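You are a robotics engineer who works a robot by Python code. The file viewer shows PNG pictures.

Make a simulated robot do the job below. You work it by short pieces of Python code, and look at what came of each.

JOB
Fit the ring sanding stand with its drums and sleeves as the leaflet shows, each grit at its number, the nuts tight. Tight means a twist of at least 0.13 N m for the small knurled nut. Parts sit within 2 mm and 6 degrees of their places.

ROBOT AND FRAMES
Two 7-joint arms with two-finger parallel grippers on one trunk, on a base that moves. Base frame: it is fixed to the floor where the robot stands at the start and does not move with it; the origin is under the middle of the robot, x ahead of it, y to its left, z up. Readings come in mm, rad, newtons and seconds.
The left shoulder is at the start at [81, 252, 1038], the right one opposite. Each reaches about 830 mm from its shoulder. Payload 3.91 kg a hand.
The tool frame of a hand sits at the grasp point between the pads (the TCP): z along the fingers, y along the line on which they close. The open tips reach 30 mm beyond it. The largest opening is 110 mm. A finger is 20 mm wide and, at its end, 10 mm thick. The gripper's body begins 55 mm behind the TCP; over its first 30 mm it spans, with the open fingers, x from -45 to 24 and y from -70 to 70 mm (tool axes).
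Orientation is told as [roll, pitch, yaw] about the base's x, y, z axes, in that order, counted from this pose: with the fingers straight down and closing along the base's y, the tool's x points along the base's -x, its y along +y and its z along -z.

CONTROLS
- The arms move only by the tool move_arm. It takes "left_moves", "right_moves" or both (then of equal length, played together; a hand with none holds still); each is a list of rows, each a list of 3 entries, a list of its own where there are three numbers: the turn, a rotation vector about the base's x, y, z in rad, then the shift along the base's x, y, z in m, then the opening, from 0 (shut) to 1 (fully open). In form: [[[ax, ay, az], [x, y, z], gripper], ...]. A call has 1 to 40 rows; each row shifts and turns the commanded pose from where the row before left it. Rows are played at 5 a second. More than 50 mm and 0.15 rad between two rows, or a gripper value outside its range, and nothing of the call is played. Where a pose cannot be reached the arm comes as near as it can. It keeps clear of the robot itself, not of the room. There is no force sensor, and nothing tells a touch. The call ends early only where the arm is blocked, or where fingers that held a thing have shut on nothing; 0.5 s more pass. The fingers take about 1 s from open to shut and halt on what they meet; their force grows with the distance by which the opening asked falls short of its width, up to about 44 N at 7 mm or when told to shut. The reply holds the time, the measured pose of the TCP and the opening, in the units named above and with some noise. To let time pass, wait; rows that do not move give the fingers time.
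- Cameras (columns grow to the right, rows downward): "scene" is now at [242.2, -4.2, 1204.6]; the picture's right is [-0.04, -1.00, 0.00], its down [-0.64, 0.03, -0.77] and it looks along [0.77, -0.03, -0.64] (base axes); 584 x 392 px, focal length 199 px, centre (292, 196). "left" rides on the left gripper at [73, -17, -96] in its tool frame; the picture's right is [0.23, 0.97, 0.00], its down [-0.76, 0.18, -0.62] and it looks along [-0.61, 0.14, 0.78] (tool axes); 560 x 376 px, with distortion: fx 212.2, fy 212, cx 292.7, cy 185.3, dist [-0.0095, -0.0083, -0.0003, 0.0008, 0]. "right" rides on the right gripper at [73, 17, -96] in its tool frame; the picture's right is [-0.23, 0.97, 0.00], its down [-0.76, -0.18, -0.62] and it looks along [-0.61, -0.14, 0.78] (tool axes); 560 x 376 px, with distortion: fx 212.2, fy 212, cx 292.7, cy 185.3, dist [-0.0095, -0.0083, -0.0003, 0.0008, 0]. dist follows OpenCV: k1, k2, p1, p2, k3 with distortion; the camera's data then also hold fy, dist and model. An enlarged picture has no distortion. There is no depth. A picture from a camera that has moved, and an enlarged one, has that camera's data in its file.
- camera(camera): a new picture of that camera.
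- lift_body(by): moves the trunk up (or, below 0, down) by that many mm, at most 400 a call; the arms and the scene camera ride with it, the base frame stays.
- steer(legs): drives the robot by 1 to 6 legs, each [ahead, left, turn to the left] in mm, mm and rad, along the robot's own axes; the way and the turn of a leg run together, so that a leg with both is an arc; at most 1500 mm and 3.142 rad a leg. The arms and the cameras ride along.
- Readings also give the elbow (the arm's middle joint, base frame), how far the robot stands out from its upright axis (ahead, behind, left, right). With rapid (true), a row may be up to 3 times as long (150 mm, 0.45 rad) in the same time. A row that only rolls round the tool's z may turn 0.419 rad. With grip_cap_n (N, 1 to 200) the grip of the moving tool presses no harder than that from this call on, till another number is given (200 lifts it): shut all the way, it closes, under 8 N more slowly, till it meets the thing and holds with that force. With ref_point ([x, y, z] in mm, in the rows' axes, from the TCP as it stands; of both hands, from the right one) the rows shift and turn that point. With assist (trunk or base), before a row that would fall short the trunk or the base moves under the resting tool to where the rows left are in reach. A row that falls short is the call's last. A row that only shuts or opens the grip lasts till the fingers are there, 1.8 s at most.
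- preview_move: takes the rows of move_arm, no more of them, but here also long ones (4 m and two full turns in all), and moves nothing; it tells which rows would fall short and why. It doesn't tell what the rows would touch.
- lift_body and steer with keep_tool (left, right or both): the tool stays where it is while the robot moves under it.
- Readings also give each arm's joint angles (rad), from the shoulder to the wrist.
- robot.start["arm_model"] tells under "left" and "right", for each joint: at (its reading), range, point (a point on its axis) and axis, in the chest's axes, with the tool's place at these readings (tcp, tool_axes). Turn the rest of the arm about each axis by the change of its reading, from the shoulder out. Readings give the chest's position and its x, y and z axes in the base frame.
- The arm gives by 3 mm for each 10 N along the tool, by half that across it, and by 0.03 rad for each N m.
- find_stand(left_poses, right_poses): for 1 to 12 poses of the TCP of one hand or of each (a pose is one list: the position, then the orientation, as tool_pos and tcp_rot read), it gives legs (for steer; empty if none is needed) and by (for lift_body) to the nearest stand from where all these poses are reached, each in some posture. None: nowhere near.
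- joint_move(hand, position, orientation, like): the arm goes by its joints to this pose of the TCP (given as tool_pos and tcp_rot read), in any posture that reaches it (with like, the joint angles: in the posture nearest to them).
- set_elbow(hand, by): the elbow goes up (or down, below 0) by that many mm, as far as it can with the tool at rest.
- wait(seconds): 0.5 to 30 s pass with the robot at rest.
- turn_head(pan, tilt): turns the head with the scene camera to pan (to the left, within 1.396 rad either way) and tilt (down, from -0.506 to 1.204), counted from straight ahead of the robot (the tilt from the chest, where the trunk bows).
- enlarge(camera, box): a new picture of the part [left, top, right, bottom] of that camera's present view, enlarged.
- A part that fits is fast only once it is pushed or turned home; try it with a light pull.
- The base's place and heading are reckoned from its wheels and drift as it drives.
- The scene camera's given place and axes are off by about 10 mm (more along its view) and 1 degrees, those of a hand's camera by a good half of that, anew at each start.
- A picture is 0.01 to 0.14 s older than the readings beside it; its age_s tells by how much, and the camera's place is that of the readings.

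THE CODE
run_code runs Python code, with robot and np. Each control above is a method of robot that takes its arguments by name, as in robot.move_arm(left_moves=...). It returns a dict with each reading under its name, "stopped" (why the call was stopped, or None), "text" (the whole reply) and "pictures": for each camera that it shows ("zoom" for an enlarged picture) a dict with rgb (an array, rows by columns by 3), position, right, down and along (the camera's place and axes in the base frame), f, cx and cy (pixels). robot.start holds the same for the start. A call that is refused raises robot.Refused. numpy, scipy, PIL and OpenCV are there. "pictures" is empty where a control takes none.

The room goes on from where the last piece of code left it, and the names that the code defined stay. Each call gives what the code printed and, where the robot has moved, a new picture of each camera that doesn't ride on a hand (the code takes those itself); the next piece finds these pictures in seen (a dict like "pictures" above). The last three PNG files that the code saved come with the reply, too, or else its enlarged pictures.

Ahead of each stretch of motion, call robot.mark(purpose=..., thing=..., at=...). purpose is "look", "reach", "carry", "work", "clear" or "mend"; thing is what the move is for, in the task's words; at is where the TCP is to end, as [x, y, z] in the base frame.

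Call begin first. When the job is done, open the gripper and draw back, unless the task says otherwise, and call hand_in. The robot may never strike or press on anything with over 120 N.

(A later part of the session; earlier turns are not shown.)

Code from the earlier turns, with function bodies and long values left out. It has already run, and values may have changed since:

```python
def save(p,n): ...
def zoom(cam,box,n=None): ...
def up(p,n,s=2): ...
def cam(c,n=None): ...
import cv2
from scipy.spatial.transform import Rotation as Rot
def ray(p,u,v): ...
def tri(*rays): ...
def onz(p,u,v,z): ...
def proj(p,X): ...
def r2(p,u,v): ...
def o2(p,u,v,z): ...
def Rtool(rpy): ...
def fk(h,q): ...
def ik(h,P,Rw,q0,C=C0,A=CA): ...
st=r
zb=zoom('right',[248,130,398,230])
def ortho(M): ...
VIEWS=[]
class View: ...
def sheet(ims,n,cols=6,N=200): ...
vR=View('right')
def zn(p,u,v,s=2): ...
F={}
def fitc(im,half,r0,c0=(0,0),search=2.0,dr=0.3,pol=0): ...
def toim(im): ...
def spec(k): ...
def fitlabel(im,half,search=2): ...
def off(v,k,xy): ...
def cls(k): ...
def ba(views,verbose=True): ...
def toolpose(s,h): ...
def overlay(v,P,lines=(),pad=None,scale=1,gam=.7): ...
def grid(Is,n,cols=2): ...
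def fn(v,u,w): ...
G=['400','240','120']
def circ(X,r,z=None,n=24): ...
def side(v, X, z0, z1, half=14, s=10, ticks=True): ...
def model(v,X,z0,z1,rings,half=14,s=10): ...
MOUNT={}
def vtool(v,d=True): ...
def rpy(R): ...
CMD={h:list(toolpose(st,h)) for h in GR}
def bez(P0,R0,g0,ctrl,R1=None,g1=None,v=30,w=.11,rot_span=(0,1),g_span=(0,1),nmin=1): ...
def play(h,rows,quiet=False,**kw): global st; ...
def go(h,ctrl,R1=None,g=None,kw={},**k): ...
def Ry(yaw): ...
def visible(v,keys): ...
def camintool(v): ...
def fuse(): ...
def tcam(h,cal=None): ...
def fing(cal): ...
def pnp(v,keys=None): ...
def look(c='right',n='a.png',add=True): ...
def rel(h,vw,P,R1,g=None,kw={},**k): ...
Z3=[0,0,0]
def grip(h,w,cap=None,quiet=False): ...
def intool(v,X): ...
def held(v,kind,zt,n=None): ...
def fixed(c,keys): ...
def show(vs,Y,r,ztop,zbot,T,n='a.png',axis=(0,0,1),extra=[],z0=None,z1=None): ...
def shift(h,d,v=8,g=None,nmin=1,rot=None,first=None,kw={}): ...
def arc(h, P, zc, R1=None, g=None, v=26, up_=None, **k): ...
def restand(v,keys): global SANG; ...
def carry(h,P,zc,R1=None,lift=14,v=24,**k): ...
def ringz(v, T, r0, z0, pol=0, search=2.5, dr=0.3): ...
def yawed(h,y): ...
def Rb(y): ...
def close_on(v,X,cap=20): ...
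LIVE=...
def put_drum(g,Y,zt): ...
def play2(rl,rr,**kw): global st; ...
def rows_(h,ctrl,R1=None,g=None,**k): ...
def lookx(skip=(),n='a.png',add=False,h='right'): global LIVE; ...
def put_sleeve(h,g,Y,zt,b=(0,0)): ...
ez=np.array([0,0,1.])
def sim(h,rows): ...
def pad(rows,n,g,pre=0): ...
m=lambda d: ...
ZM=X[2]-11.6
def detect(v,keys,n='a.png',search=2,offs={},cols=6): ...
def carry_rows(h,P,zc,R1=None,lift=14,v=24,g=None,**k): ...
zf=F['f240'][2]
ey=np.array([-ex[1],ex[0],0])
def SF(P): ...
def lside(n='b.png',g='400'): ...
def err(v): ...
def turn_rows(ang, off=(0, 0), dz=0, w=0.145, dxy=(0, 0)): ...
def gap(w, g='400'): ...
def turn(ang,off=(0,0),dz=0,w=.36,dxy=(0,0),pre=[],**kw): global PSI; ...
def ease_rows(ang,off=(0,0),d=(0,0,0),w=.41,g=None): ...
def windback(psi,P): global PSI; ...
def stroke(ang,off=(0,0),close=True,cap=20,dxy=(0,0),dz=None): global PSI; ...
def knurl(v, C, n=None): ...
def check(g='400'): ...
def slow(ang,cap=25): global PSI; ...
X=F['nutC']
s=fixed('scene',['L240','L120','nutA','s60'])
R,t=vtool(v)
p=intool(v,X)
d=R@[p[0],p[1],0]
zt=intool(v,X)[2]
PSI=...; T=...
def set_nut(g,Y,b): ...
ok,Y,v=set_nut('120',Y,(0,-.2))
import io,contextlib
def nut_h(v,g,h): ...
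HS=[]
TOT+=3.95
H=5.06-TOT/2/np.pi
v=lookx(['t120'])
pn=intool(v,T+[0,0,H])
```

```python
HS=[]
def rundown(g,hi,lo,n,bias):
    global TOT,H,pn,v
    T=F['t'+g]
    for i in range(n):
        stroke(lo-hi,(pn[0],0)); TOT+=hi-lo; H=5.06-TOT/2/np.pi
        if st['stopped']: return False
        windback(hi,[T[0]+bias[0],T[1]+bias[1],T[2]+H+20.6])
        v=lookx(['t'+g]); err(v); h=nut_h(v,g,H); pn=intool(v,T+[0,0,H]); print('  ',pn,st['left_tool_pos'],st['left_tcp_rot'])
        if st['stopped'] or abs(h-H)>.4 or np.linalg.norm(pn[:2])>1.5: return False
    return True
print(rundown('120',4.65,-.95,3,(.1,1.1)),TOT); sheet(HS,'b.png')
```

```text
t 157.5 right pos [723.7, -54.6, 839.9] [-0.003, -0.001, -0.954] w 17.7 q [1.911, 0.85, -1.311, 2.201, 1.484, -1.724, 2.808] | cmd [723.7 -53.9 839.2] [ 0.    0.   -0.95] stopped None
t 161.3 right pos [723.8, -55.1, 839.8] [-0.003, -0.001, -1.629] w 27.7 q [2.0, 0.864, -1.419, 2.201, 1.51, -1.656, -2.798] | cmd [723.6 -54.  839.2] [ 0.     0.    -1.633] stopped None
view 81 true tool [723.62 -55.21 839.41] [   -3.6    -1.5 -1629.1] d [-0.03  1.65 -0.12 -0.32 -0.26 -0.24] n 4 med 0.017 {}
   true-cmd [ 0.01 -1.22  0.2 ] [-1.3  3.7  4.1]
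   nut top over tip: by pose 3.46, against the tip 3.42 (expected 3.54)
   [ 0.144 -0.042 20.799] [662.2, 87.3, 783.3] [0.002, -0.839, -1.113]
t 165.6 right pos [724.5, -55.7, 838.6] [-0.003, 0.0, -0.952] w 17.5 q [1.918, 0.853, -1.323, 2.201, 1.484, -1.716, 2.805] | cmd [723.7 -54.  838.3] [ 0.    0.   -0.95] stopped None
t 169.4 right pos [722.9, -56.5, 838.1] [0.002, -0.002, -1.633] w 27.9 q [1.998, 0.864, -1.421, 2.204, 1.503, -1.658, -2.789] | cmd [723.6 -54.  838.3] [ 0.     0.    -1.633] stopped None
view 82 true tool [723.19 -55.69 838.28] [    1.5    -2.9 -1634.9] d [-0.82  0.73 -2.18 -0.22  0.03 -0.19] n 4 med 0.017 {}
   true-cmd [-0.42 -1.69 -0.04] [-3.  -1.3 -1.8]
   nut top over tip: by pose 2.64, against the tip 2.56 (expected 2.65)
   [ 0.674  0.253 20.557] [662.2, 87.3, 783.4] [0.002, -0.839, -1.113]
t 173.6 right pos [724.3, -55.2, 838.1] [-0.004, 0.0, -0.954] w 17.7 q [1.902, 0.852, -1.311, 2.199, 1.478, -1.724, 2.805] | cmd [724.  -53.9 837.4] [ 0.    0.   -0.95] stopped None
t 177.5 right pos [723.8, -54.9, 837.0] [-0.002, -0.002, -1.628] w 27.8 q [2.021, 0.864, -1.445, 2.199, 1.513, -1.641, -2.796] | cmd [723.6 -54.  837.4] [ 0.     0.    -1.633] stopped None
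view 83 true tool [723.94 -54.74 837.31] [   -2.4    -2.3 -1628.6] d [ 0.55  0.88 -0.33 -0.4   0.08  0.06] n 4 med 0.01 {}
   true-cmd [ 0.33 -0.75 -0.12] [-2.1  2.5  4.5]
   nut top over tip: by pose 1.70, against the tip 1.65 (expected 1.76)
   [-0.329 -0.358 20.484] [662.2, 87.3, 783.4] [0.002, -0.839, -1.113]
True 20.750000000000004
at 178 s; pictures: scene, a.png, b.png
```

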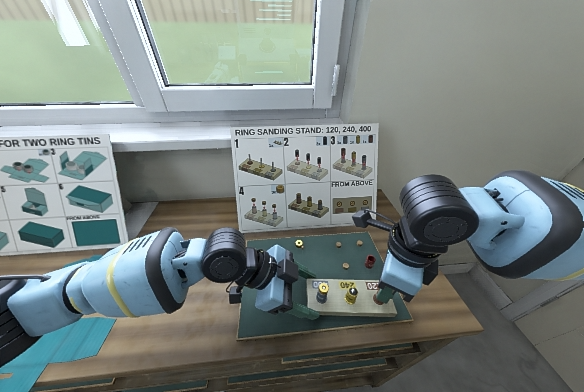

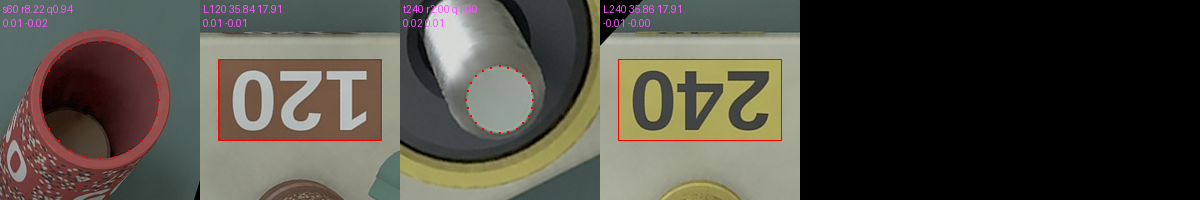

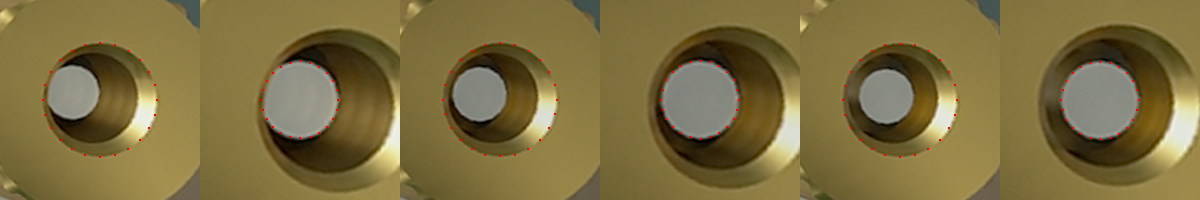

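```python
KS=[];HS=[]
def check2(g,h):
    v=lookx(n=None); err(v); h=nut_h(v,g,h); k=knurl(v,F['t'+g]+[0,0,h]); KS.append(k[2]); print('   psi',round(PSI,2),'left',st['left_tool_pos'],st['left_tcp_rot']); return v
stroke(-3.6,(pn[0],0),cap=200); TOT+=3.6; v=check2('120',1.15)
slow(-.95,200); TOT+=.95; v=check2('120',1.0)
slow(-.36,200); TOT+=.36; v=check2('120',1.0); print(TOT)
grid(KS,'a.png',1)
```

```text
t 180.8 right pos [722.9, -55.2, 837.9] [-0.002, -0.002, 1.044] w 17.3 q [1.944, 0.859, -1.36, 2.204, 1.484, -1.693, 0.812] | cmd [723.4 -54.6 836.9] [0.   0.   1.05] stopped None
view 84 true tool [722.99 -55.52 836.9 ] [  -3.2   -1.6 1043.7] d [-1.29 -0.63 -0.09  0.31  0.13 -0.57] n 2 med 0.029 {}
   true-cmd [-0.44 -0.91  0.04] [-0.2 -3.6 -6.3]
   nut top over tip: by pose 1.02, against the tip 1.05 (expected 1.15)
   psi 1.05 left [662.1, 87.3, 783.3] [0.002, -0.839, -1.113]
t 182.7 right pos [722.9, -54.8, 837.8] [-0.001, 0.003, 0.102] w 17.3 q [1.92, 0.855, -1.332, 2.201, 1.482, -1.707, 1.751] | cmd [723.2 -54.4 836.7] [0.  0.  0.1] stopped None
view 85 true tool [723.17 -55.01 836.58] [ -1.    3.6 103.2] d [-0.89 -0.06  2.2   0.28 -0.58 -0.76] n 4 med 0.037 {}
   true-cmd [-0.08 -0.64 -0.14] [-1.3  3.5  3.2]
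   nut top over tip: by pose 0.97, against the tip 0.94 (expected 1.00)
   psi 0.1 left [662.2, 87.3, 783.4] [0.002, -0.839, -1.113]
t 183.8 right pos [723.1, -54.8, 837.7] [0.001, 0.001, -0.248] w 17.3 q [1.923, 0.855, -1.337, 2.203, 1.48, -1.703, 2.101] | cmd [723.3 -54.3 836.7] [ 0.    0.   -0.26] stopped None
view 86 true tool [723.45 -54.97 836.44] [   0.     2.8 -249. ] d [-0.44  0.33  0.03  0.29 -0.29 -0.74] n 3 med 0.026 {}
   true-cmd [ 0.2  -0.72 -0.22] [ 0.7  2.7 11. ]
   nut top over tip: by pose 0.97, against the tip 0.92 (expected 1.00)
   psi -0.26 left [662.2, 87.3, 783.3] [0.002, -0.839, -1.113]
25.660000000000004
at 184 s; pictures: scene, a.png
```

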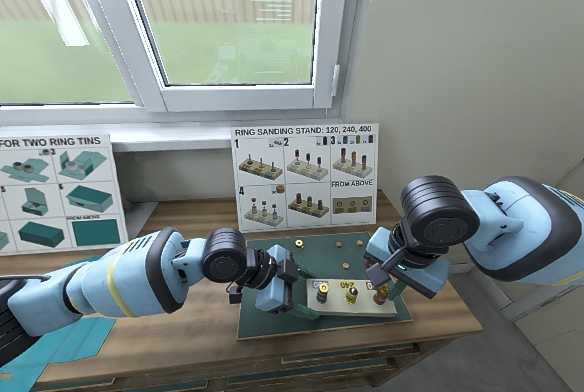

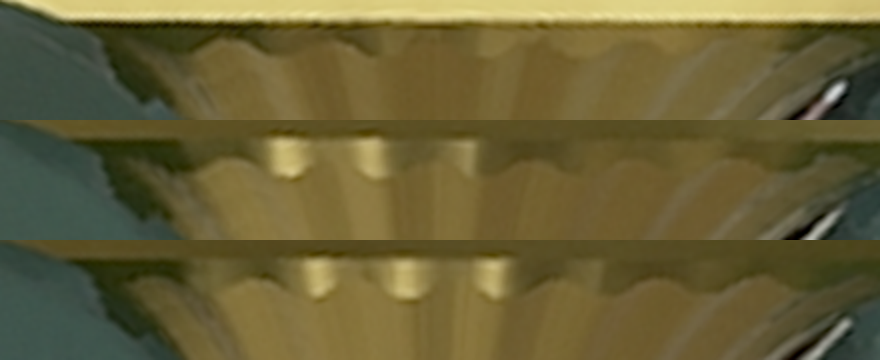

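```python
robot.mark(purpose='clear',thing='knurled nut',at=[T[0],T[1],862])
grip('right',31); v=lookx(n=None); err(v)
X=F['nutA']
pg=vR.onz(zn(zb,931,374),ZM+8); print(pg,pg-X,np.degrees(np.arctan2(*(pg-X)[1::-1])))
for ps in (1.0,1.15,1.3):
    rr=carry_rows('right',[X[0],X[1]+1,ZM+33],868,Rb(ps),lift=14,v=22)
    print(ps,len(rr),robot.preview_move(right_moves=rr)['text'])
# own clearance check with boxes
def cloud(h,R,t,w):
    B=[((-24,24),(-70,70),(-100,-55)),((-46,-24),(-25,25),(-100,-55)),((-42,42),(-42,42),(-140,-100)),((-55,55),(-55,55),(-240,-140)),((-10,10),(w/2,w/2+16),(-55,30)),((-10,10),(-w/2-16,-w/2),(-55,30)),((55,108),(-10,48) if h=='right' else (-48,10),(-135,-82))]
    return np.concatenate([np.stack(np.meshgrid(*[np.linspace(a,b,int((b-a)/6)+2) for a,b in bx]),-1).reshape(-1,3) for bx in B])@R.T+t
from scipy.spatial import cKDTree
tr_=cKDTree(cloud('left',*CMD['left'],70))
def clear_(rows):
    R,t=CMD['right']; out=[]
    for r_ in rows:
        R=Rot.from_rotvec(r_[0]).as_matrix()@R; t=t+np.array(r_[1])*1000; out.append(tr_.query(cloud('right',R,t,31))[0].min())
    return np.round(out)
rr=carry_rows('right',[X[0],X[1]+1,ZM+33],868,Rb(1.15),lift=14,v=22); print(clear_(rr))
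sheet([('v39',VIEWS[39].rect(X,24)),('v20',VIEWS[20].rect(X,24))],'a.png')
```

```text
t 184.4 right pos [722.6, -55.0, 835.3] [0.0, 0.006, -0.261] w 31.0 q [1.92, 0.859, -1.337, 2.203, 1.478, -1.702, 2.11] | cmd [723.3 -54.3 836.7] [ 0.    0.   -0.26] stopped None
view 87 true tool [724.01 -56.12 835.24] [   0.3    2.9 -261.8] d [-1.04 -1.86  0.13  1.21 -0.6  -0.09] n 3 med 0.017 {}
   true-cmd [ 0.75 -1.87 -1.42] [ 1.1  2.8 -1.8]
[777.623 146.221 758.465] [ -5.699 -13.539  -3.769] -112.82884544036274
1.0 19 every row is in reach
1.15 21 every row is in reach
1.3 23 every row is in reach
[ 96. 103. 108. 105. 101.  96.  88.  80.  70.  61.  53.  40.  30.  28.
  27.  28.  22.  12.   7.   7.   7.]
at 184 s; pictures: scene, a.png
```

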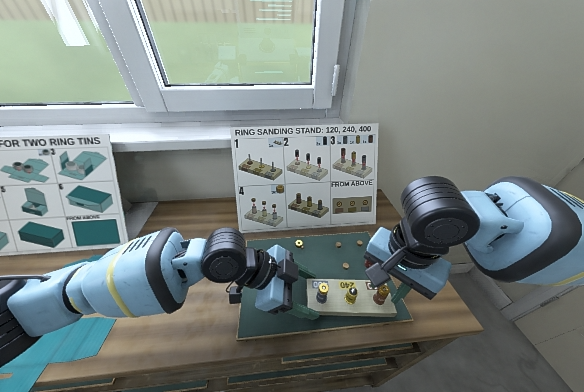

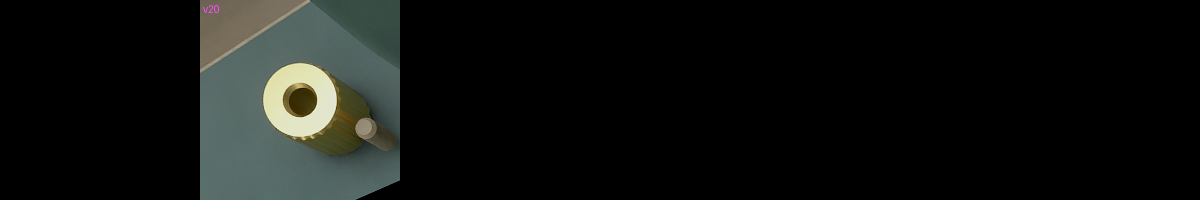

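```python
best=None
for ps in (1.3,1.4,1.5):
    rr=carry_rows('right',[X[0],X[1]+1.8,ZM+33],868,Rb(ps),lift=14,v=22,rot_span=(.03,.8)); c=clear_(rr); print(ps,len(rr),c)
    if best is None or c.min()>best[0]+2: best=(c.min(),ps,rr)
_,ps,rr=best; pv=robot.preview_move(right_moves=rr)['text']; print(best[:2],pv)
if best[0]>=12 and pv=='every row is in reach':
    robot.mark(purpose='reach',thing='knurled nut',at=[X[0],X[1],ZM+33])
    play('right',rr); v=lookx(); print(intool(v,X)); up(v.full,'b.png')
```

```text
1.3 21 [ 96. 103. 109. 108. 101.  95.  88.  80.  69.  59.  52.  40.  31.  28.
  30.  30.  23.  14.   7.   4.   2.]
1.4 22 [ 96. 103. 108. 108. 102.  96.  90.  83.  73.  63.  55.  45.  35.  29.
  28.  30.  31.  21.  13.   7.   3.   1.]
1.5 23 [ 96. 103. 108. 109. 103.  97.  91.  85.  76.  66.  58.  51.  39.  32.
  29.  29.  30.  29.  19.  13.   8.   4.   2.]
(np.float64(2.0), 1.3) every row is in reach
at 184 s; pictures: scene
```

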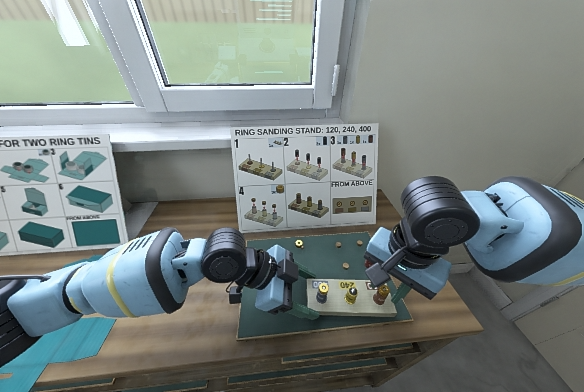

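```python
w=VIEWS[20]; R,t=vtool(w)
for u,vv in [(293,490),(907,394),(235,587),(997,497)]:
    o,d=w.ray(fn2 if False else cv2.undistortPoints(np.array([[[u/2,vv/2]]],float),np.array([[212.2,0,292.7],[0,212,185.3],[0,0,1]]),np.array(w.full['dist']))[0,0]); o=R.T@(o-t); d=R.T@d
    print('on x=24',(o+d*(24-o[0])/d[0]).round(1),' on z=-55',(o+d*(-55-o[2])/d[2]).round(1))
s=fixed('scene',[]); R,t=vtool(v)
def edges(bx,n=12):
    import itertools; P=[]
    for ax in range(3):
        o=[i for i in range(3) if i!=ax]
        for a,b in itertools.product(bx[o[0]],bx[o[1]]):
            for c in np.linspace(*bx[ax],n):
                p=np.zeros(3);p[ax]=c;p[o[0]]=a;p[o[1]]=b;P.append(p)
    return np.array(P)
def cambox(h,P): Rm,tm=MOUNT[h]; return P@Rm.T+[73,17 if h=='right' else -17,-96]
CB=((-21,21),(-21,21),(-24,0))
Is=[]
for h,(R,t) in(('right',vtool(v)),('left',CMD['left'])):
    P=np.r_[edges(((-24,24),(-60,60),(-95,-55))),cambox(h,edges(CB))]@R.T+t
    Is.append(overlay(s,P)[0])
grid(Is,'a.png')
```

```text
on x=24 [ 24.  -53.5 -57. ]  on z=-55 [ 21.8 -56.4 -55. ]
on x=24 [ 24.   53.3 -57.2]  on z=-55 [ 21.5  55.1 -55. ]
on x=24 [ 24.  -53.  -75.2]  on z=-55 [ -12.1 -100.3  -55. ]
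on x=24 [ 24.   53.5 -75.6]  on z=-55 [-13.1  79.9 -55. ]
scene []
at 184 s; pictures: a.png
```

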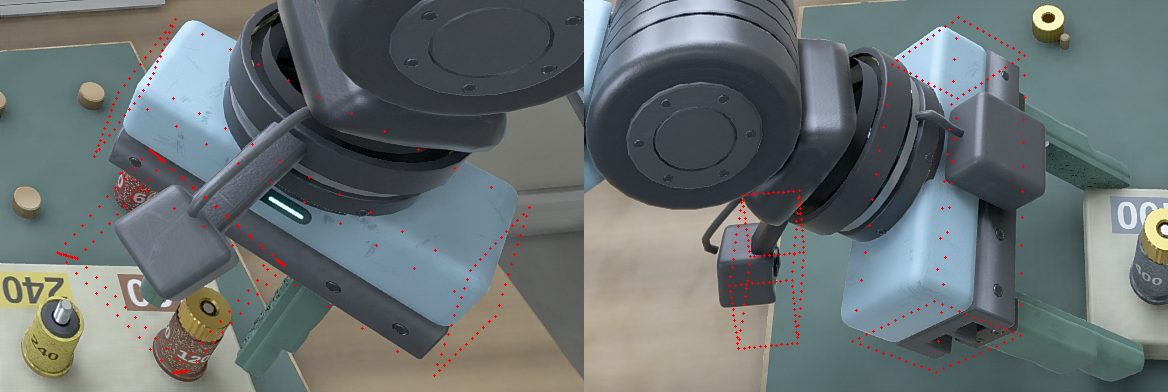

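```python
def cloud(h,R,t,w):
    B=[((-25,25),(-56,56),(-100,-55)),((-46,-24),(-25,25),(-100,-55)),((-42,42),(-42,42),(-140,-100)),((-55,55),(-55,55),(-240,-140)),((-10,10),(w/2,w/2+16),(-55,30)),((-10,10),(-w/2-16,-w/2),(-55,30)),((55,108),(-5,43) if h=='right' else (-43,5),(-140,-88))]
    return np.concatenate([np.stack(np.meshgrid(*[np.linspace(a,b,int((b-a)/6)+2) for a,b in bx]),-1).reshape(-1,3) for bx in B])@R.T+t
tr_=cKDTree(cloud('left',*CMD['left'],70))
rr=carry_rows('right',[X[0],X[1]+1.8,ZM+33],868,Rb(1.2),lift=14,v=22,rot_span=(.03,.8)); c=clear_(rr); pv=robot.preview_move(right_moves=rr)['text']; print(c,pv)
if c.min()>=15 and pv=='every row is in reach':
    robot.mark(purpose='reach',thing='knurled nut',at=[X[0],X[1],ZM+33])
    play('right',rr); v=lookx(); print(intool(v,X)); up(v.full,'b.png')
```

```text
[104. 110. 115. 109. 102.  94.  86.  76.  65.  57.  48.  39.  38.  43.
  42.  41.  34.  30.  28.  28.] every row is in reach
t 188.9 right pos [786.4, 163.2, 782.0] [-0.002, -0.003, 1.196] w 31.0 q [1.958, 0.211, -1.459, 1.283, 1.36, -1.58, 0.393] | cmd [783.3 161.6 783.5] [ 0.004 -0.002  1.2  ] stopped None
view 88 true tool [785.77 162.1  781.04] [  -1.9   -0.4 1194.6] d [-1.86 -0.15 -0.69  0.19 -0.77 -0.33] n 1 med 0.086 {}
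[ 3.085  1.454 18.803]
at 189 s; pictures: scene, a.png, b.png
```

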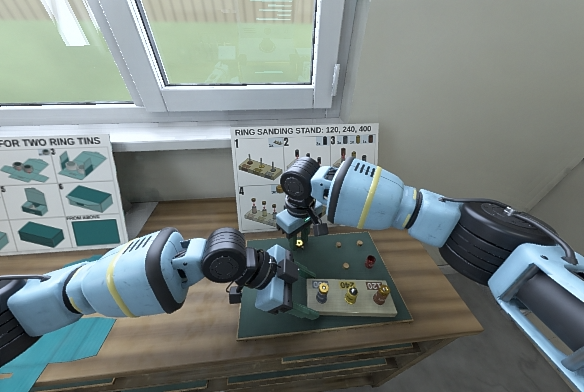

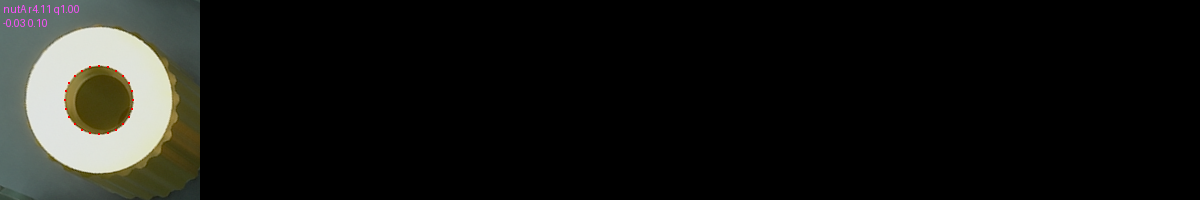

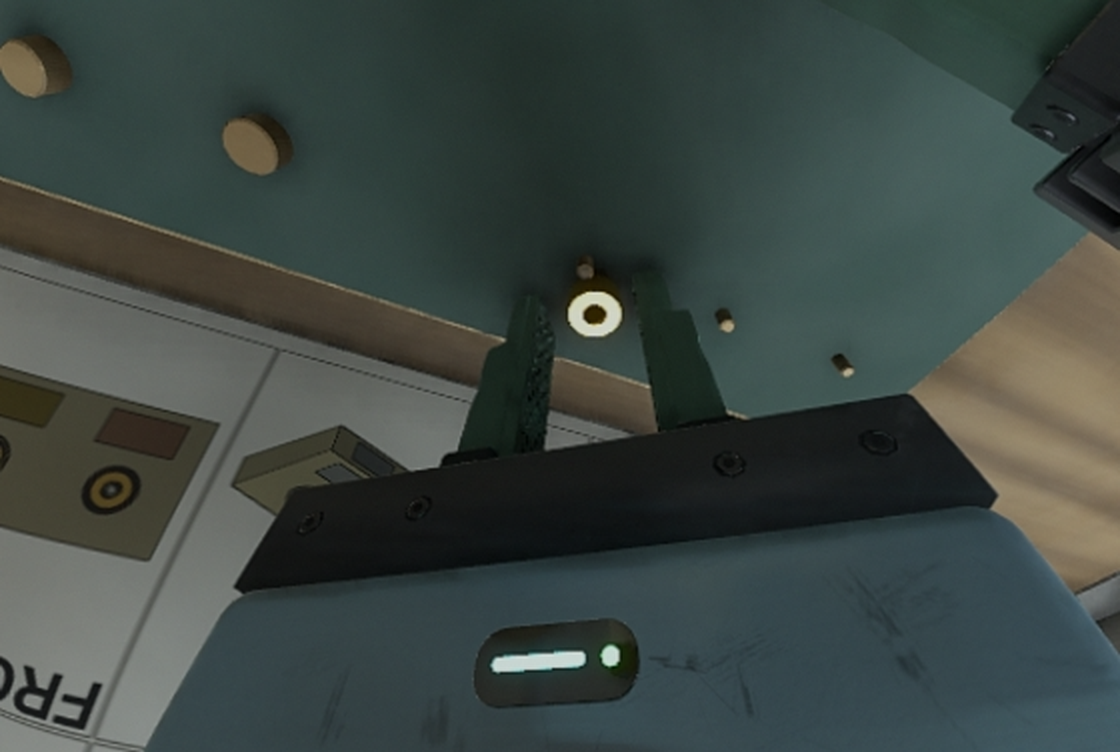

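```python
R,t=vtool(v); p=intool(v,X); d=R@[p[0],p[1],0]*.7; d[2]=1.3
play('right',[[Z3,m(d),26/110],[Z3,Z3,0]],grip_cap_n=20); LIVE.remove('nutA')
v=lookx(); zt=intool(v,X)[2]; print(intool(v,X)); Y,_=held(v,'nu',zt,'b.png'); pn=intool(v,Y)
if st['right_gripper_width']>15:
    T=F['t240']; PSI=3.1
    P=np.r_[T[:2],T[2]+5+11.8]-Ry(PSI)@pn+[.3,1.6,0]
    rr=carry_rows('right',P,876,Ry(PSI),lift=36,w=.112,rot_span=(0.1,.92))
    pv=robot.preview_move(right_moves=rr)['text']; c=clear_(rr); print(len(rr),pv,c)
    if pv=='every row is in reach' and c.min()>15:
        robot.mark(purpose='carry',thing='knurled nut',at=[T[0],T[1],840])
        play('right',rr)
        if 't120' in LIVE: LIVE.remove('t120')
        v=lookx(['t240']); Y,_=held(v,'nu',zt); print(Y-T); err(v); up(v.full,'b.png')
        s=fixed('scene',['L400','s60'])
        show([v,s],Y,9.3,Y[2]-.5,Y[2]-11.3,T,'c.png',extra=[circ(T,9.8,zf+29.5)])
```

```text
t 189.9 right pos [784.6, 160.7, 782.6] [-0.002, -0.003, 1.197] w 18.2 q [1.958, 0.222, -1.456, 1.302, 1.361, -1.583, 0.401] | cmd [781.6 159.9 784.8] [ 0.004 -0.002  1.2  ] stopped None
[ 0.825  1.191 20.403]
held nu_h r4.12 q1.00 in tool [ 0.11 -0.1  20.4 ] base [784.79 159.95 762.24]
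23 every row is in reach [26. 33. 37. 41. 41. 42. 42. 38. 35. 29. 33. 39. 45. 54. 58. 56. 55. 57.
 62. 66. 70. 71. 69.]
t 195.0 right pos [697.0, -0.9, 852.5] [0.003, 0.0, 3.098] w 18.1 q [2.009, 0.665, -1.389, 2.129, 1.517, -1.709, -1.119] | cmd [697.2  -0.  852.3] [0.  0.  3.1] stopped None
view 90 true tool [697.77  -0.82 850.9 ] [   0.8    0.1 3097.7] d [ 1.79 -0.7  -0.11 -0.08  0.96 -0.74] n 3 med 0.019 {}
held nu_h r4.13 q0.90 in tool [ 0.13 -0.13 20.4 ] base [697.91  -0.71 830.5 ]
[ 0.85   0.823 15.433]
   true-cmd [ 0.53 -0.79 -1.37] [-0.8 -0.  -2.3]
scene ['L400 35.85 18.12 | -0.09 -0.05', 's60 r8.48 q0.33 | 1.57 0.10 BAD']
at 195 s; pictures: scene, a.png, b.png, c.png
```

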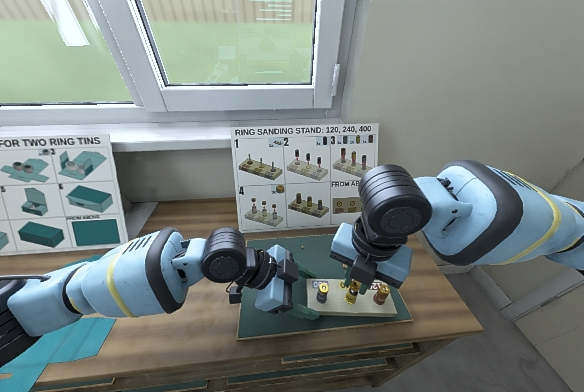

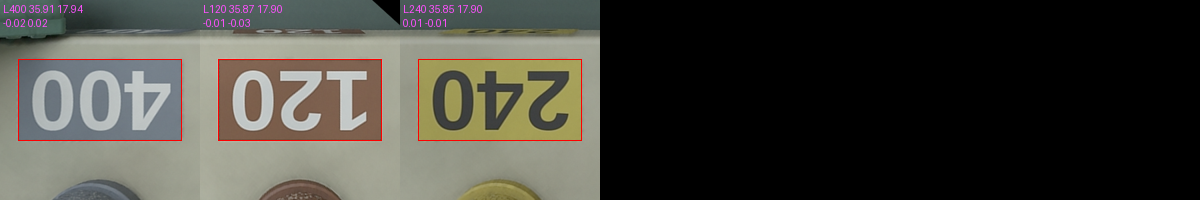

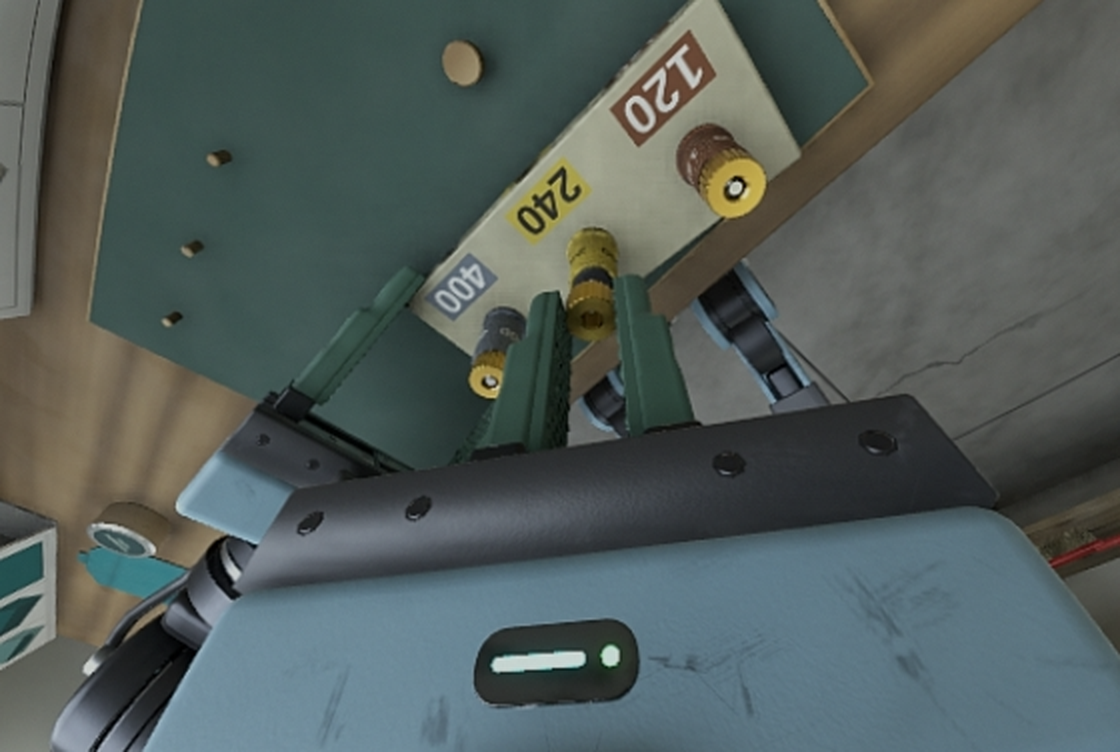

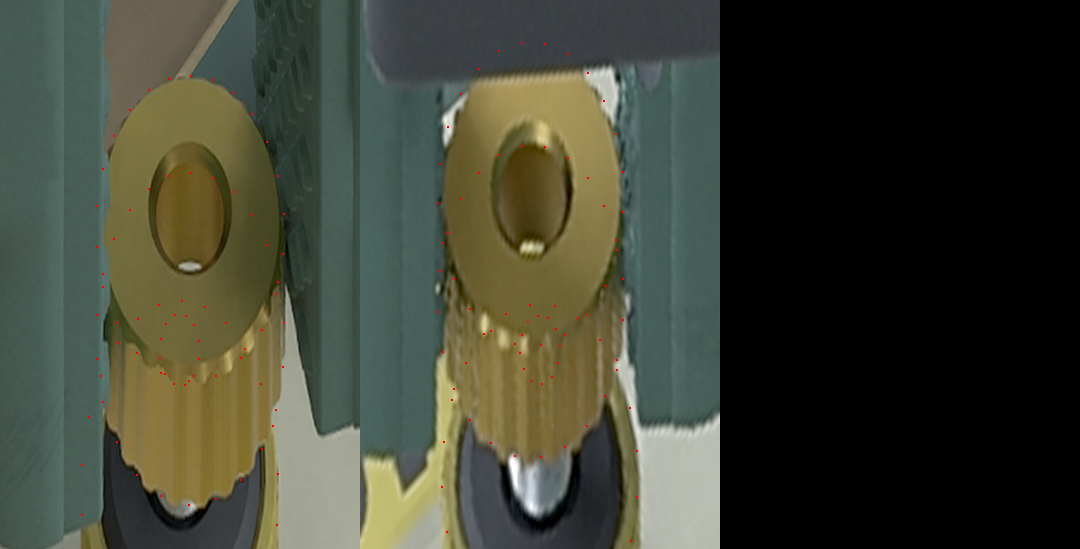

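```python
zt=20.9; Y,_=held(v,'nu',zt); print(Y-T)
def set_nut(g,Y,b):
    T=F['t'+g]; d=T-Y
    shift('right',[d[0]*.7+b[0],d[1]*.7+b[1],d[2]+11.3],nmin=2)
    v=lookx(['t'+g]); Y,_=held(v,'nu',zt); print(Y-T); e,_=err(v)
    if np.linalg.norm((Y-T)[:2])>1.1: return False,Y,v
    d=T-Y; shift('right',[d[0]*.6,d[1]*.6,d[2]+5.0+e[2]-1.8],v=2.5,first=.3)
    v=lookx(['t'+g]); Y,_=held(v,'nu',zt); print(Y-T); err(v)
    show([v,fixed('scene',[])],Y,9.3,Y[2]-.5,Y[2]-11.3,T,'c.png',extra=[circ(T,9.8,zf+29.5)])
    return True,Y,v
ok,Y,v=set_nut('240',Y,(0,0)); print(ok); HS=[]
if ok: nut_h(v,'240',5.06)
print(robot.preview_move(right_moves=[[[0,0,-3.95/8],[0,0,-.0004],.3]]*8+[[[0,0,5.6/10],Z3,.3]]*10)['text'],clear_([[[0,0,-3.95/8],[0,0,-.0004],.3]]*8+[[[0,0,5.6/10],Z3,.3]]*10))
```

```text
held nu_h r4.16 q0.90 in tool [-0.17 -0.19 20.9 ] base [697.61  -0.64 830.  ]
[ 0.553  0.894 14.936]
t 195.6 right pos [698.5, -1.8, 849.0] [0.003, 0.0, 3.098] w 18.1 q [2.002, 0.668, -1.393, 2.131, 1.51, -1.703, -1.121] | cmd [696.9  -0.7 848.6] [0.  0.  3.1] stopped None
view 91 true tool [698.35  -1.75 847.34] [   2.8   -1.7 3097.3] d [-0.49  1.14 -0.08 -0.64  0.09 -0.6 ] n 3 med 0.015 {}
held nu_h r4.16 q1.00 in tool [-0.19 -0.18 20.9 ] base [698.13  -1.62 826.44]
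[ 1.071 -0.089 11.369]
   true-cmd [ 1.49 -1.09 -1.3 ] [-2.8  1.8 -2.7]
t 196.9 right pos [697.3, -1.8, 840.2] [-0.002, 0.001, 3.095] w 18.1 q [2.005, 0.672, -1.419, 2.135, 1.497, -1.681, -1.117] | cmd [696.2  -0.6 839.2] [0.  0.  3.1] stopped None
view 92 true tool [697.2   -1.75 840.8 ] [  -3.5   -0.6 3096.2] d [ 1.4   1.76  0.32 -0.5   0.36  0.3 ] n 3 med 0.01 {}
held nu_h r4.16 q0.82 in tool [-0.17 -0.19 20.9 ] base [697.04  -1.48 819.9 ]
[-0.02   0.049  4.834]
   true-cmd [ 0.99 -1.15  1.63] [ 3.5  0.4 -3.8]
scene []
True
   nut top over tip: by pose 4.85, against the tip 4.77 (expected 5.06)
every row is in reach [60. 67. 58. 53. 53. 55. 54. 46. 57. 53. 53. 53. 64. 59. 57. 52. 52. 55.]
at 197 s; pictures: scene, a.png, c.png
```

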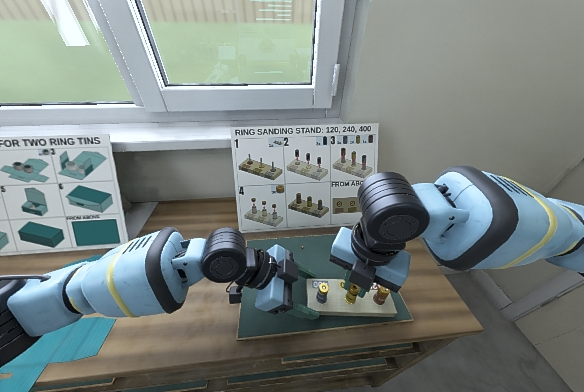

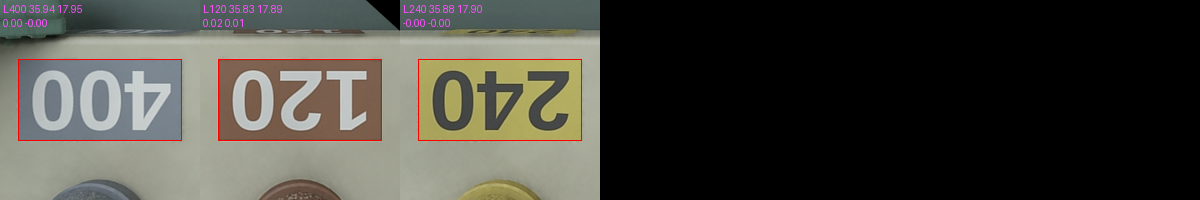

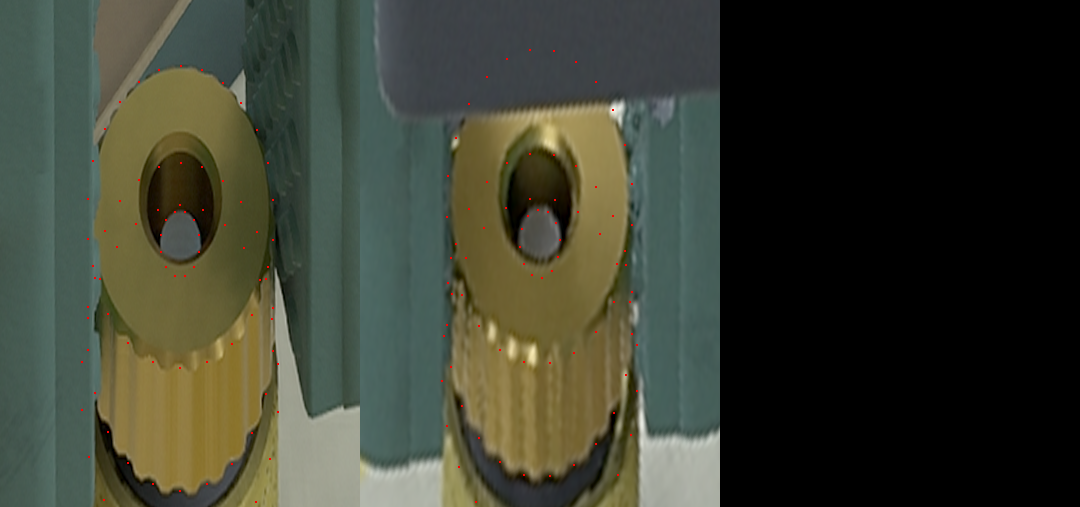

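```python
HS=[]; TOT=0; pn=intool(v,Y)
robot.mark(purpose='work',thing='knurled nut',at=[T[0],T[1],837])
stroke(-3.95,pn[:2],close=False,dz=-.3,dxy=(.4,0)); TOT+=3.95; H=5.06-TOT/2/np.pi
v=lookx(['t240']); err(v); h=nut_h(v,'240',H)
if abs(h-H)<.4 and not st['stopped']:
    windback(4.75,[T[0]-.1,T[1]+1.1,T[2]+H+20.6])
    v=lookx(['t240']); err(v); h=nut_h(v,'240',H); pn=intool(v,T+[0,0,H]); print(pn)
    if abs(h-H)<.4 and np.linalg.norm(pn[:2])<1.5:
        print(rundown('240',4.75,-.85,3,(-.1,1.1)),TOT)
sheet(HS,'b.png')
```

```text
t 199.4 right pos [697.0, -1.4, 839.5] [-0.001, -0.001, -0.846] w 18.1 q [1.885, 0.649, -1.29, 2.133, 1.443, -1.782, 2.815] | cmd [696.5  -0.2 838.9] [ 0.    0.   -0.85] stopped None
view 93 true tool [697.23  -1.28 839.3 ] [  -0.5   -1.9 -846.5] d [-0.44 -0.09 -0.1   0.03 -0.16  0.01] n 1 med 0.001 {}
   true-cmd [ 0.74 -1.11  0.43] [-1.8 -0.9  3.5]
   nut top over tip: by pose 3.68, against the tip 4.23 (expected 4.43)
at 199 s; pictures: scene, a.png, b.png
```

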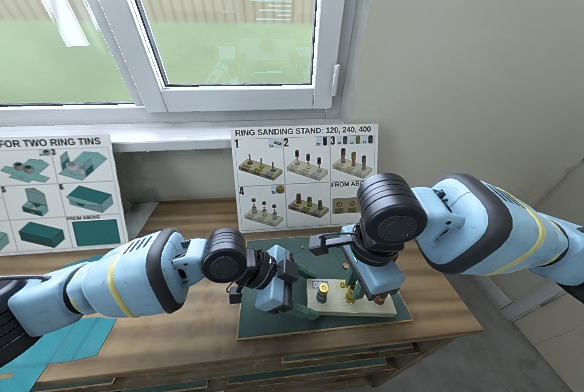

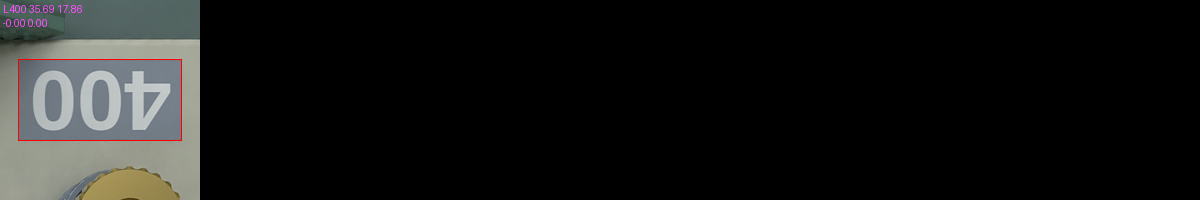

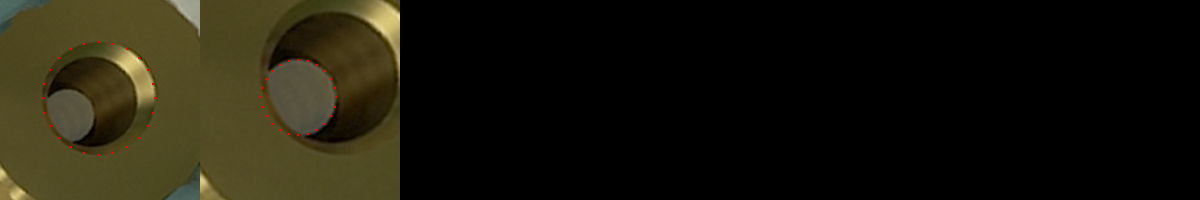

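```python
windback(4.75,[T[0]-.2,T[1]+1.1,T[2]+H+20.6])
v=lookx(['t240']); err(v); h=nut_h(v,'240',H); pn=intool(v,T+[0,0,H]); print(pn)
if abs(h-H)<.6 and np.linalg.norm(pn[:2])<1.5:
    print(rundown('240',4.75,-.85,3,(-.2,1.1)),TOT)
sheet(HS,'b.png')
```

```text
t 203.3 right pos [696.0, -0.7, 840.2] [0.0, -0.005, -1.53] w 27.6 q [2.021, 0.667, -1.44, 2.129, 1.504, -1.67, -2.77] | cmd [696.9  -0.4 840.1] [ 0.     0.    -1.533] stopped None
view 94 true tool [696.84  -0.6  839.74] [    0.3    -4.3 -1531.5] d [ 0.56 -0.12  0.03  0.35 -0.01 -0.12] n 4 med 0.033 {}
   true-cmd [-0.02 -0.17 -0.36] [-4.3 -0.4  1.7]
   nut top over tip: by pose 4.30, against the tip 4.24 (expected 4.43)
[-0.856  0.179 20.247]
t 207.6 right pos [695.6, -0.6, 839.5] [0.001, 0.0, -0.858] w 17.5 q [1.887, 0.651, -1.292, 2.135, 1.445, -1.778, 2.829] | cmd [696.3  -0.6 839.2] [ 0.    0.   -0.85] stopped None
t 211.6 right pos [697.4, -1.7, 836.6] [0.0, -0.001, -1.529] w 27.7 q [2.032, 0.674, -1.464, 2.133, 1.503, -1.649, -2.773] | cmd [696.9  -0.4 839.2] [ 0.     0.    -1.533] stopped None
view 95 true tool [696.88  -1.84 837.56] [   -0.8    -0.4 -1529.7] d [ 1.04  0.72 -0.79 -0.63  0.19  0.02] n 4 med 0.017 {}
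   true-cmd [ 0.02 -1.41 -1.65] [-0.5  0.8  3.4]
   nut top over tip: by pose 3.56, against the tip 3.40 (expected 3.54)
   [ 0.311  0.207 18.954] [662.2, 87.3, 783.3] [0.002, -0.839, -1.113]
t 216.1 right pos [697.2, -1.3, 836.4] [0.0, -0.003, -0.856] w 17.6 q [1.894, 0.653, -1.306, 2.135, 1.445, -1.768, 2.827] | cmd [697.1  -0.4 838.3] [ 0.    0.   -0.85] stopped None
t 220.1 right pos [695.9, -1.6, 837.0] [0.0, -0.004, -1.529] w 27.8 q [2.026, 0.672, -1.456, 2.133, 1.503, -1.656, -2.772] | cmd [696.9  -0.4 838.3] [ 0.     0.    -1.533] stopped None
view 96 true tool [696.51  -1.61 836.63] [   -0.3    -3.5 -1529.6] d [ 0.16  0.47 -0.7   0.18  0.08 -0.12] n 4 med 0.025 {}
   true-cmd [-0.35 -1.17 -1.69] [-3.5  0.2  3.6]
   nut top over tip: by pose 2.48, against the tip 2.57 (expected 2.65)
   [ 0.116  0.556 18.908] [662.1, 87.3, 783.3] [0.002, -0.839, -1.113]
t 224.3 right pos [697.2, -1.9, 836.5] [-0.001, 0.0, -0.853] w 18.1 q [1.888, 0.651, -1.302, 2.131, 1.443, -1.772, 2.82] | cmd [696.9  -0.4 837.4] [ 0.    0.   -0.85] stopped None
t 228.2 right pos [695.9, -2.2, 836.2] [0.001, -0.001, -1.527] w 27.8 q [2.03, 0.675, -1.466, 2.135, 1.499, -1.646, -2.775] | cmd [696.9  -0.4 837.4] [ 0.     0.    -1.533] stopped None
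view 97 true tool [696.42  -1.87 835.68] [    0.1    -0.3 -1527.2] d [ 0.39  0.82  0.01  0.16 -0.03 -0.61] n 4 med 0.022 {}
   true-cmd [-0.44 -1.44 -1.75] [-0.3 -0.1  6. ]
   nut top over tip: by pose 1.67, against the tip 1.66 (expected 1.76)
   [ 0.319  0.651 18.849] [662.2, 87.3, 783.3] [0.002, -0.839, -1.113]
True 20.75
at 228 s; pictures: scene, a.png, b.png
```

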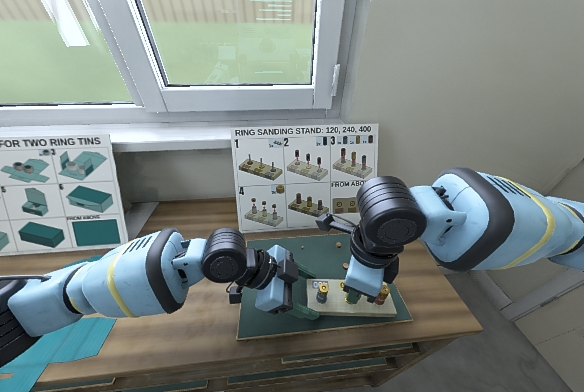

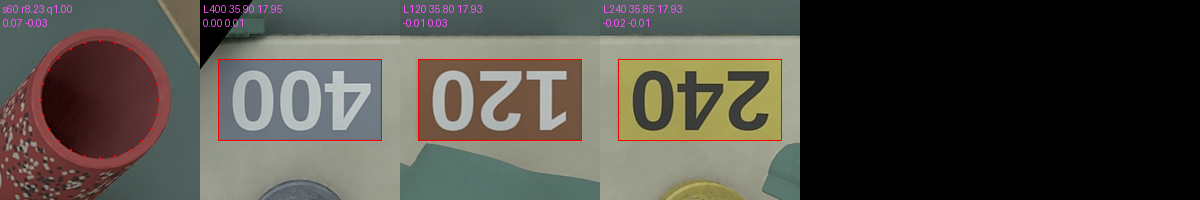

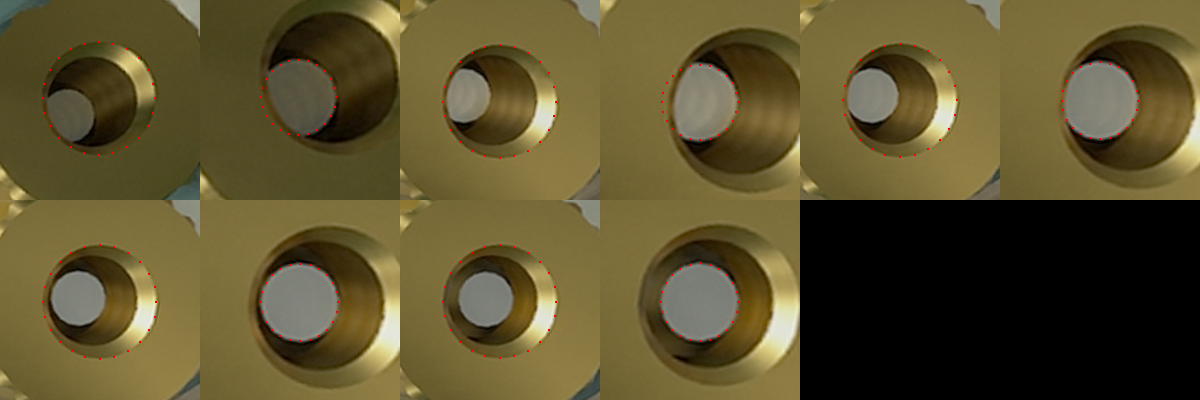

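```python
KS=[];HS=[]
rows=[[Z3,m([.3,.2,1.0]),23/110],[Z3,Z3,0]]+ease_rows(-3.6,(0,0),[0,0,-.57],g=0)
play('right',rows,grip_cap_n=200); PSI-=3.6; TOT+=3.6; v=check2('240',1.15); pn=intool(v,T+[0,0,1.1]); print(pn)
slow(-.95,200); TOT+=.95; v=check2('240',1.0)
slow(-.36,200); TOT+=.36; v=check2('240',1.0); print(TOT)
grid(KS,'a.png',1)
```

```text
t 231.1 right pos [697.1, -0.8, 836.6] [0.002, -0.001, 1.151] w 17.6 q [1.951, 0.665, -1.374, 2.133, 1.468, -1.714, 0.824] | cmd [697.2  -0.2 837.9] [0.   0.   1.15] stopped None
view 98 true tool [697.15  -1.08 835.77] [   1.3   -0.5 1152.3] d [-0.51 -0.3   1.8   0.3  -0.44 -0.46] n 3 med 0.034 {}
   true-cmd [-0.   -0.84 -2.08] [1.  1.  2.3]
   nut top over tip: by pose 1.06, against the tip 1.04 (expected 1.15)
   psi 1.15 left [662.2, 87.3, 783.3] [0.002, -0.839, -1.113]
[ 0.464 -0.124 19.603]
t 232.9 right pos [697.4, -1.1, 836.4] [0.0, -0.003, 0.207] w 17.6 q [1.916, 0.658, -1.335, 2.133, 1.45, -1.745, 1.765] | cmd [697.4  -0.5 837.7] [0.  0.  0.2] stopped None
view 99 true tool [697.28  -1.28 836.06] [ -1.5  -1.8 207.6] d [-2.45  1.07  0.39  0.05  0.11 -0.82] n 2 med 0.034 {}
   true-cmd [-0.16 -0.73 -1.66] [-1.1 -2.1  7.6]
   nut top over tip: by pose 0.91, against the tip 0.92 (expected 1.00)
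   psi 0.2 left [662.2, 87.3, 783.3] [0.002, -0.839, -1.113]
t 234.1 right pos [697.3, -1.2, 836.5] [-0.002, -0.002, -0.15] w 17.1 q [1.906, 0.656, -1.328, 2.131, 1.445, -1.751, 2.119] | cmd [697.5  -0.7 837.7] [ 0.    0.   -0.16] stopped None
view 100 true tool [697.24  -1.31 835.98] [  -2.6   -2.2 -150. ] d [-1.48 -0.06 -0.17  0.16 -0.38 -0.12] n 2 med 0.008 {}
   true-cmd [-0.22 -0.6  -1.69] [-2.9 -1.7 10. ]
   nut top over tip: by pose 0.94, against the tip 0.95 (expected 1.00)
   psi -0.16 left [662.2, 87.3, 783.3] [0.002, -0.839, -1.113]
25.66
at 234 s; pictures: scene, a.png
```

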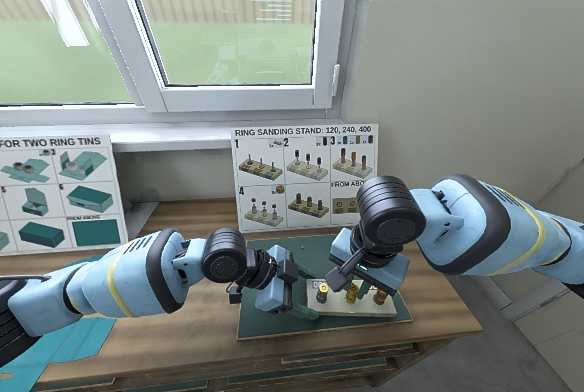

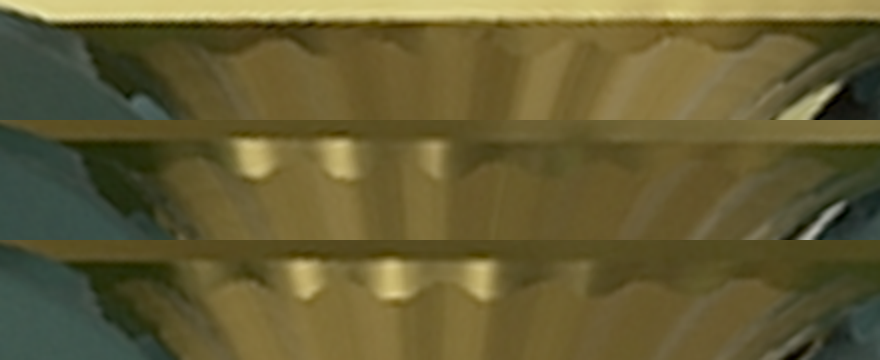

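```python
robot.mark(purpose='clear',thing='knurled nut',at=[770,-140,915])
play2([[Z3,Z3,92/110]],[[Z3,Z3,38/110]]); v=lookx(n=None); err(v); nut_h(v,'240',.95)
t=CMD['right'][1]; rr=rows_('right',[[t[0],t[1],900],[t[0],t[1],915],[770,-140,915]],Ry(.4),90,v=20,rot_span=(.25,1),g_span=(.4,1))
t=CMD['left'][1]; rl=rows_('left',[t+45*ey+25*ez,t+110*ey+85*ez],None,v=14)
n=max(len(rl),len(rr)); RL,RR=pad(rl,n,0),pad(rr,n,0)
pv=robot.preview_move(left_moves=RL,right_moves=RR)['text']; print(pv)
if pv=='every row is in reach':
    play2(RL,RR)
    s=fixed('scene',['L400','L240','L120','s60']); pnp(s); HS=[]
    for g in G: nut_h(s,g,.95)
    up(zoom('scene',[290,255,410,335]),'a.png')
    grid([model(s,F['t'+g],zf-22,zf+58,[(9.8,zf+.5),(9.8,zf+29.2)],18) for g in G],'b.png',3)
    up(zoom('scene',[228,222,418,348]),'c.png')
```

```text
t 234.7 left pos [662.2, 87.3, 783.3] [0.002, -0.839, -1.113] w 91.8 q [1.695, 0.529, -1.421, 1.915, 1.463, -0.824, -0.407] | cmd [663.   87.8 782.3] [ 0.    -0.838 -1.112] stopped None
t 234.7 right pos [697.3, -1.1, 836.5] [-0.002, -0.002, -0.16] w 38.2 q [1.906, 0.656, -1.328, 2.131, 1.445, -1.751, 2.129] | cmd [697.5  -0.7 837.7] [ 0.    0.   -0.16] stopped None
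view 101 true tool [697.26  -1.29 836.03] [  -2.1   -2.2 -160.3] d [-0.62 -0.28 -0.21  0.27  0.07 -0.46] n 2 med 0.016 {}
   true-cmd [-0.2  -0.57 -1.63] [-2.4 -1.8 -0.3]
   nut top over tip: by pose 0.95, against the tip 0.93 (expected 0.95)
every row is in reach
t 237.4 left pos [615.7, 187.1, 866.1] [0.002, -0.839, -1.113] w 91.8 q [1.789, 0.833, -1.265, 2.054, 1.784, -0.969, -0.576] | cmd [614.3 186.4 867.3] [ 0.    -0.838 -1.112] stopped None
t 237.4 right pos [768.6, -140.9, 913.4] [-0.003, -0.004, 0.4] w 89.5 q [2.023, 1.127, -1.19, 2.204, 1.676, -1.817, 1.21] | cmd [ 770. -140.  915.] [0.  0.  0.4] stopped None
scene ['L400 35.81 17.91 | -0.20 0.01', 'L240 35.22 17.72 | -0.37 0.30', 'L120 36.20 17.81 | -0.29 -0.14', 's60 r8.13 q0.81 | -0.41 0.08']
view 102 true tool [ 473.35   20.33 1204.56] [-877.9    0.7 2058.4] d [-0.42 -0.79  0.44 -0.05  0.03 -0.04] n 4 med 0.15 {'L240': 0.32}
   nut top over tip: by pose 0.92, against the tip 0.85 (expected 0.95)
   nut top over tip: by pose 0.80, against the tip 0.82 (expected 0.95)
   nut top over tip: by pose 0.89, against the tip 0.95 (expected 0.95)
at 237 s; pictures: scene, a.png, b.png, c.png
```

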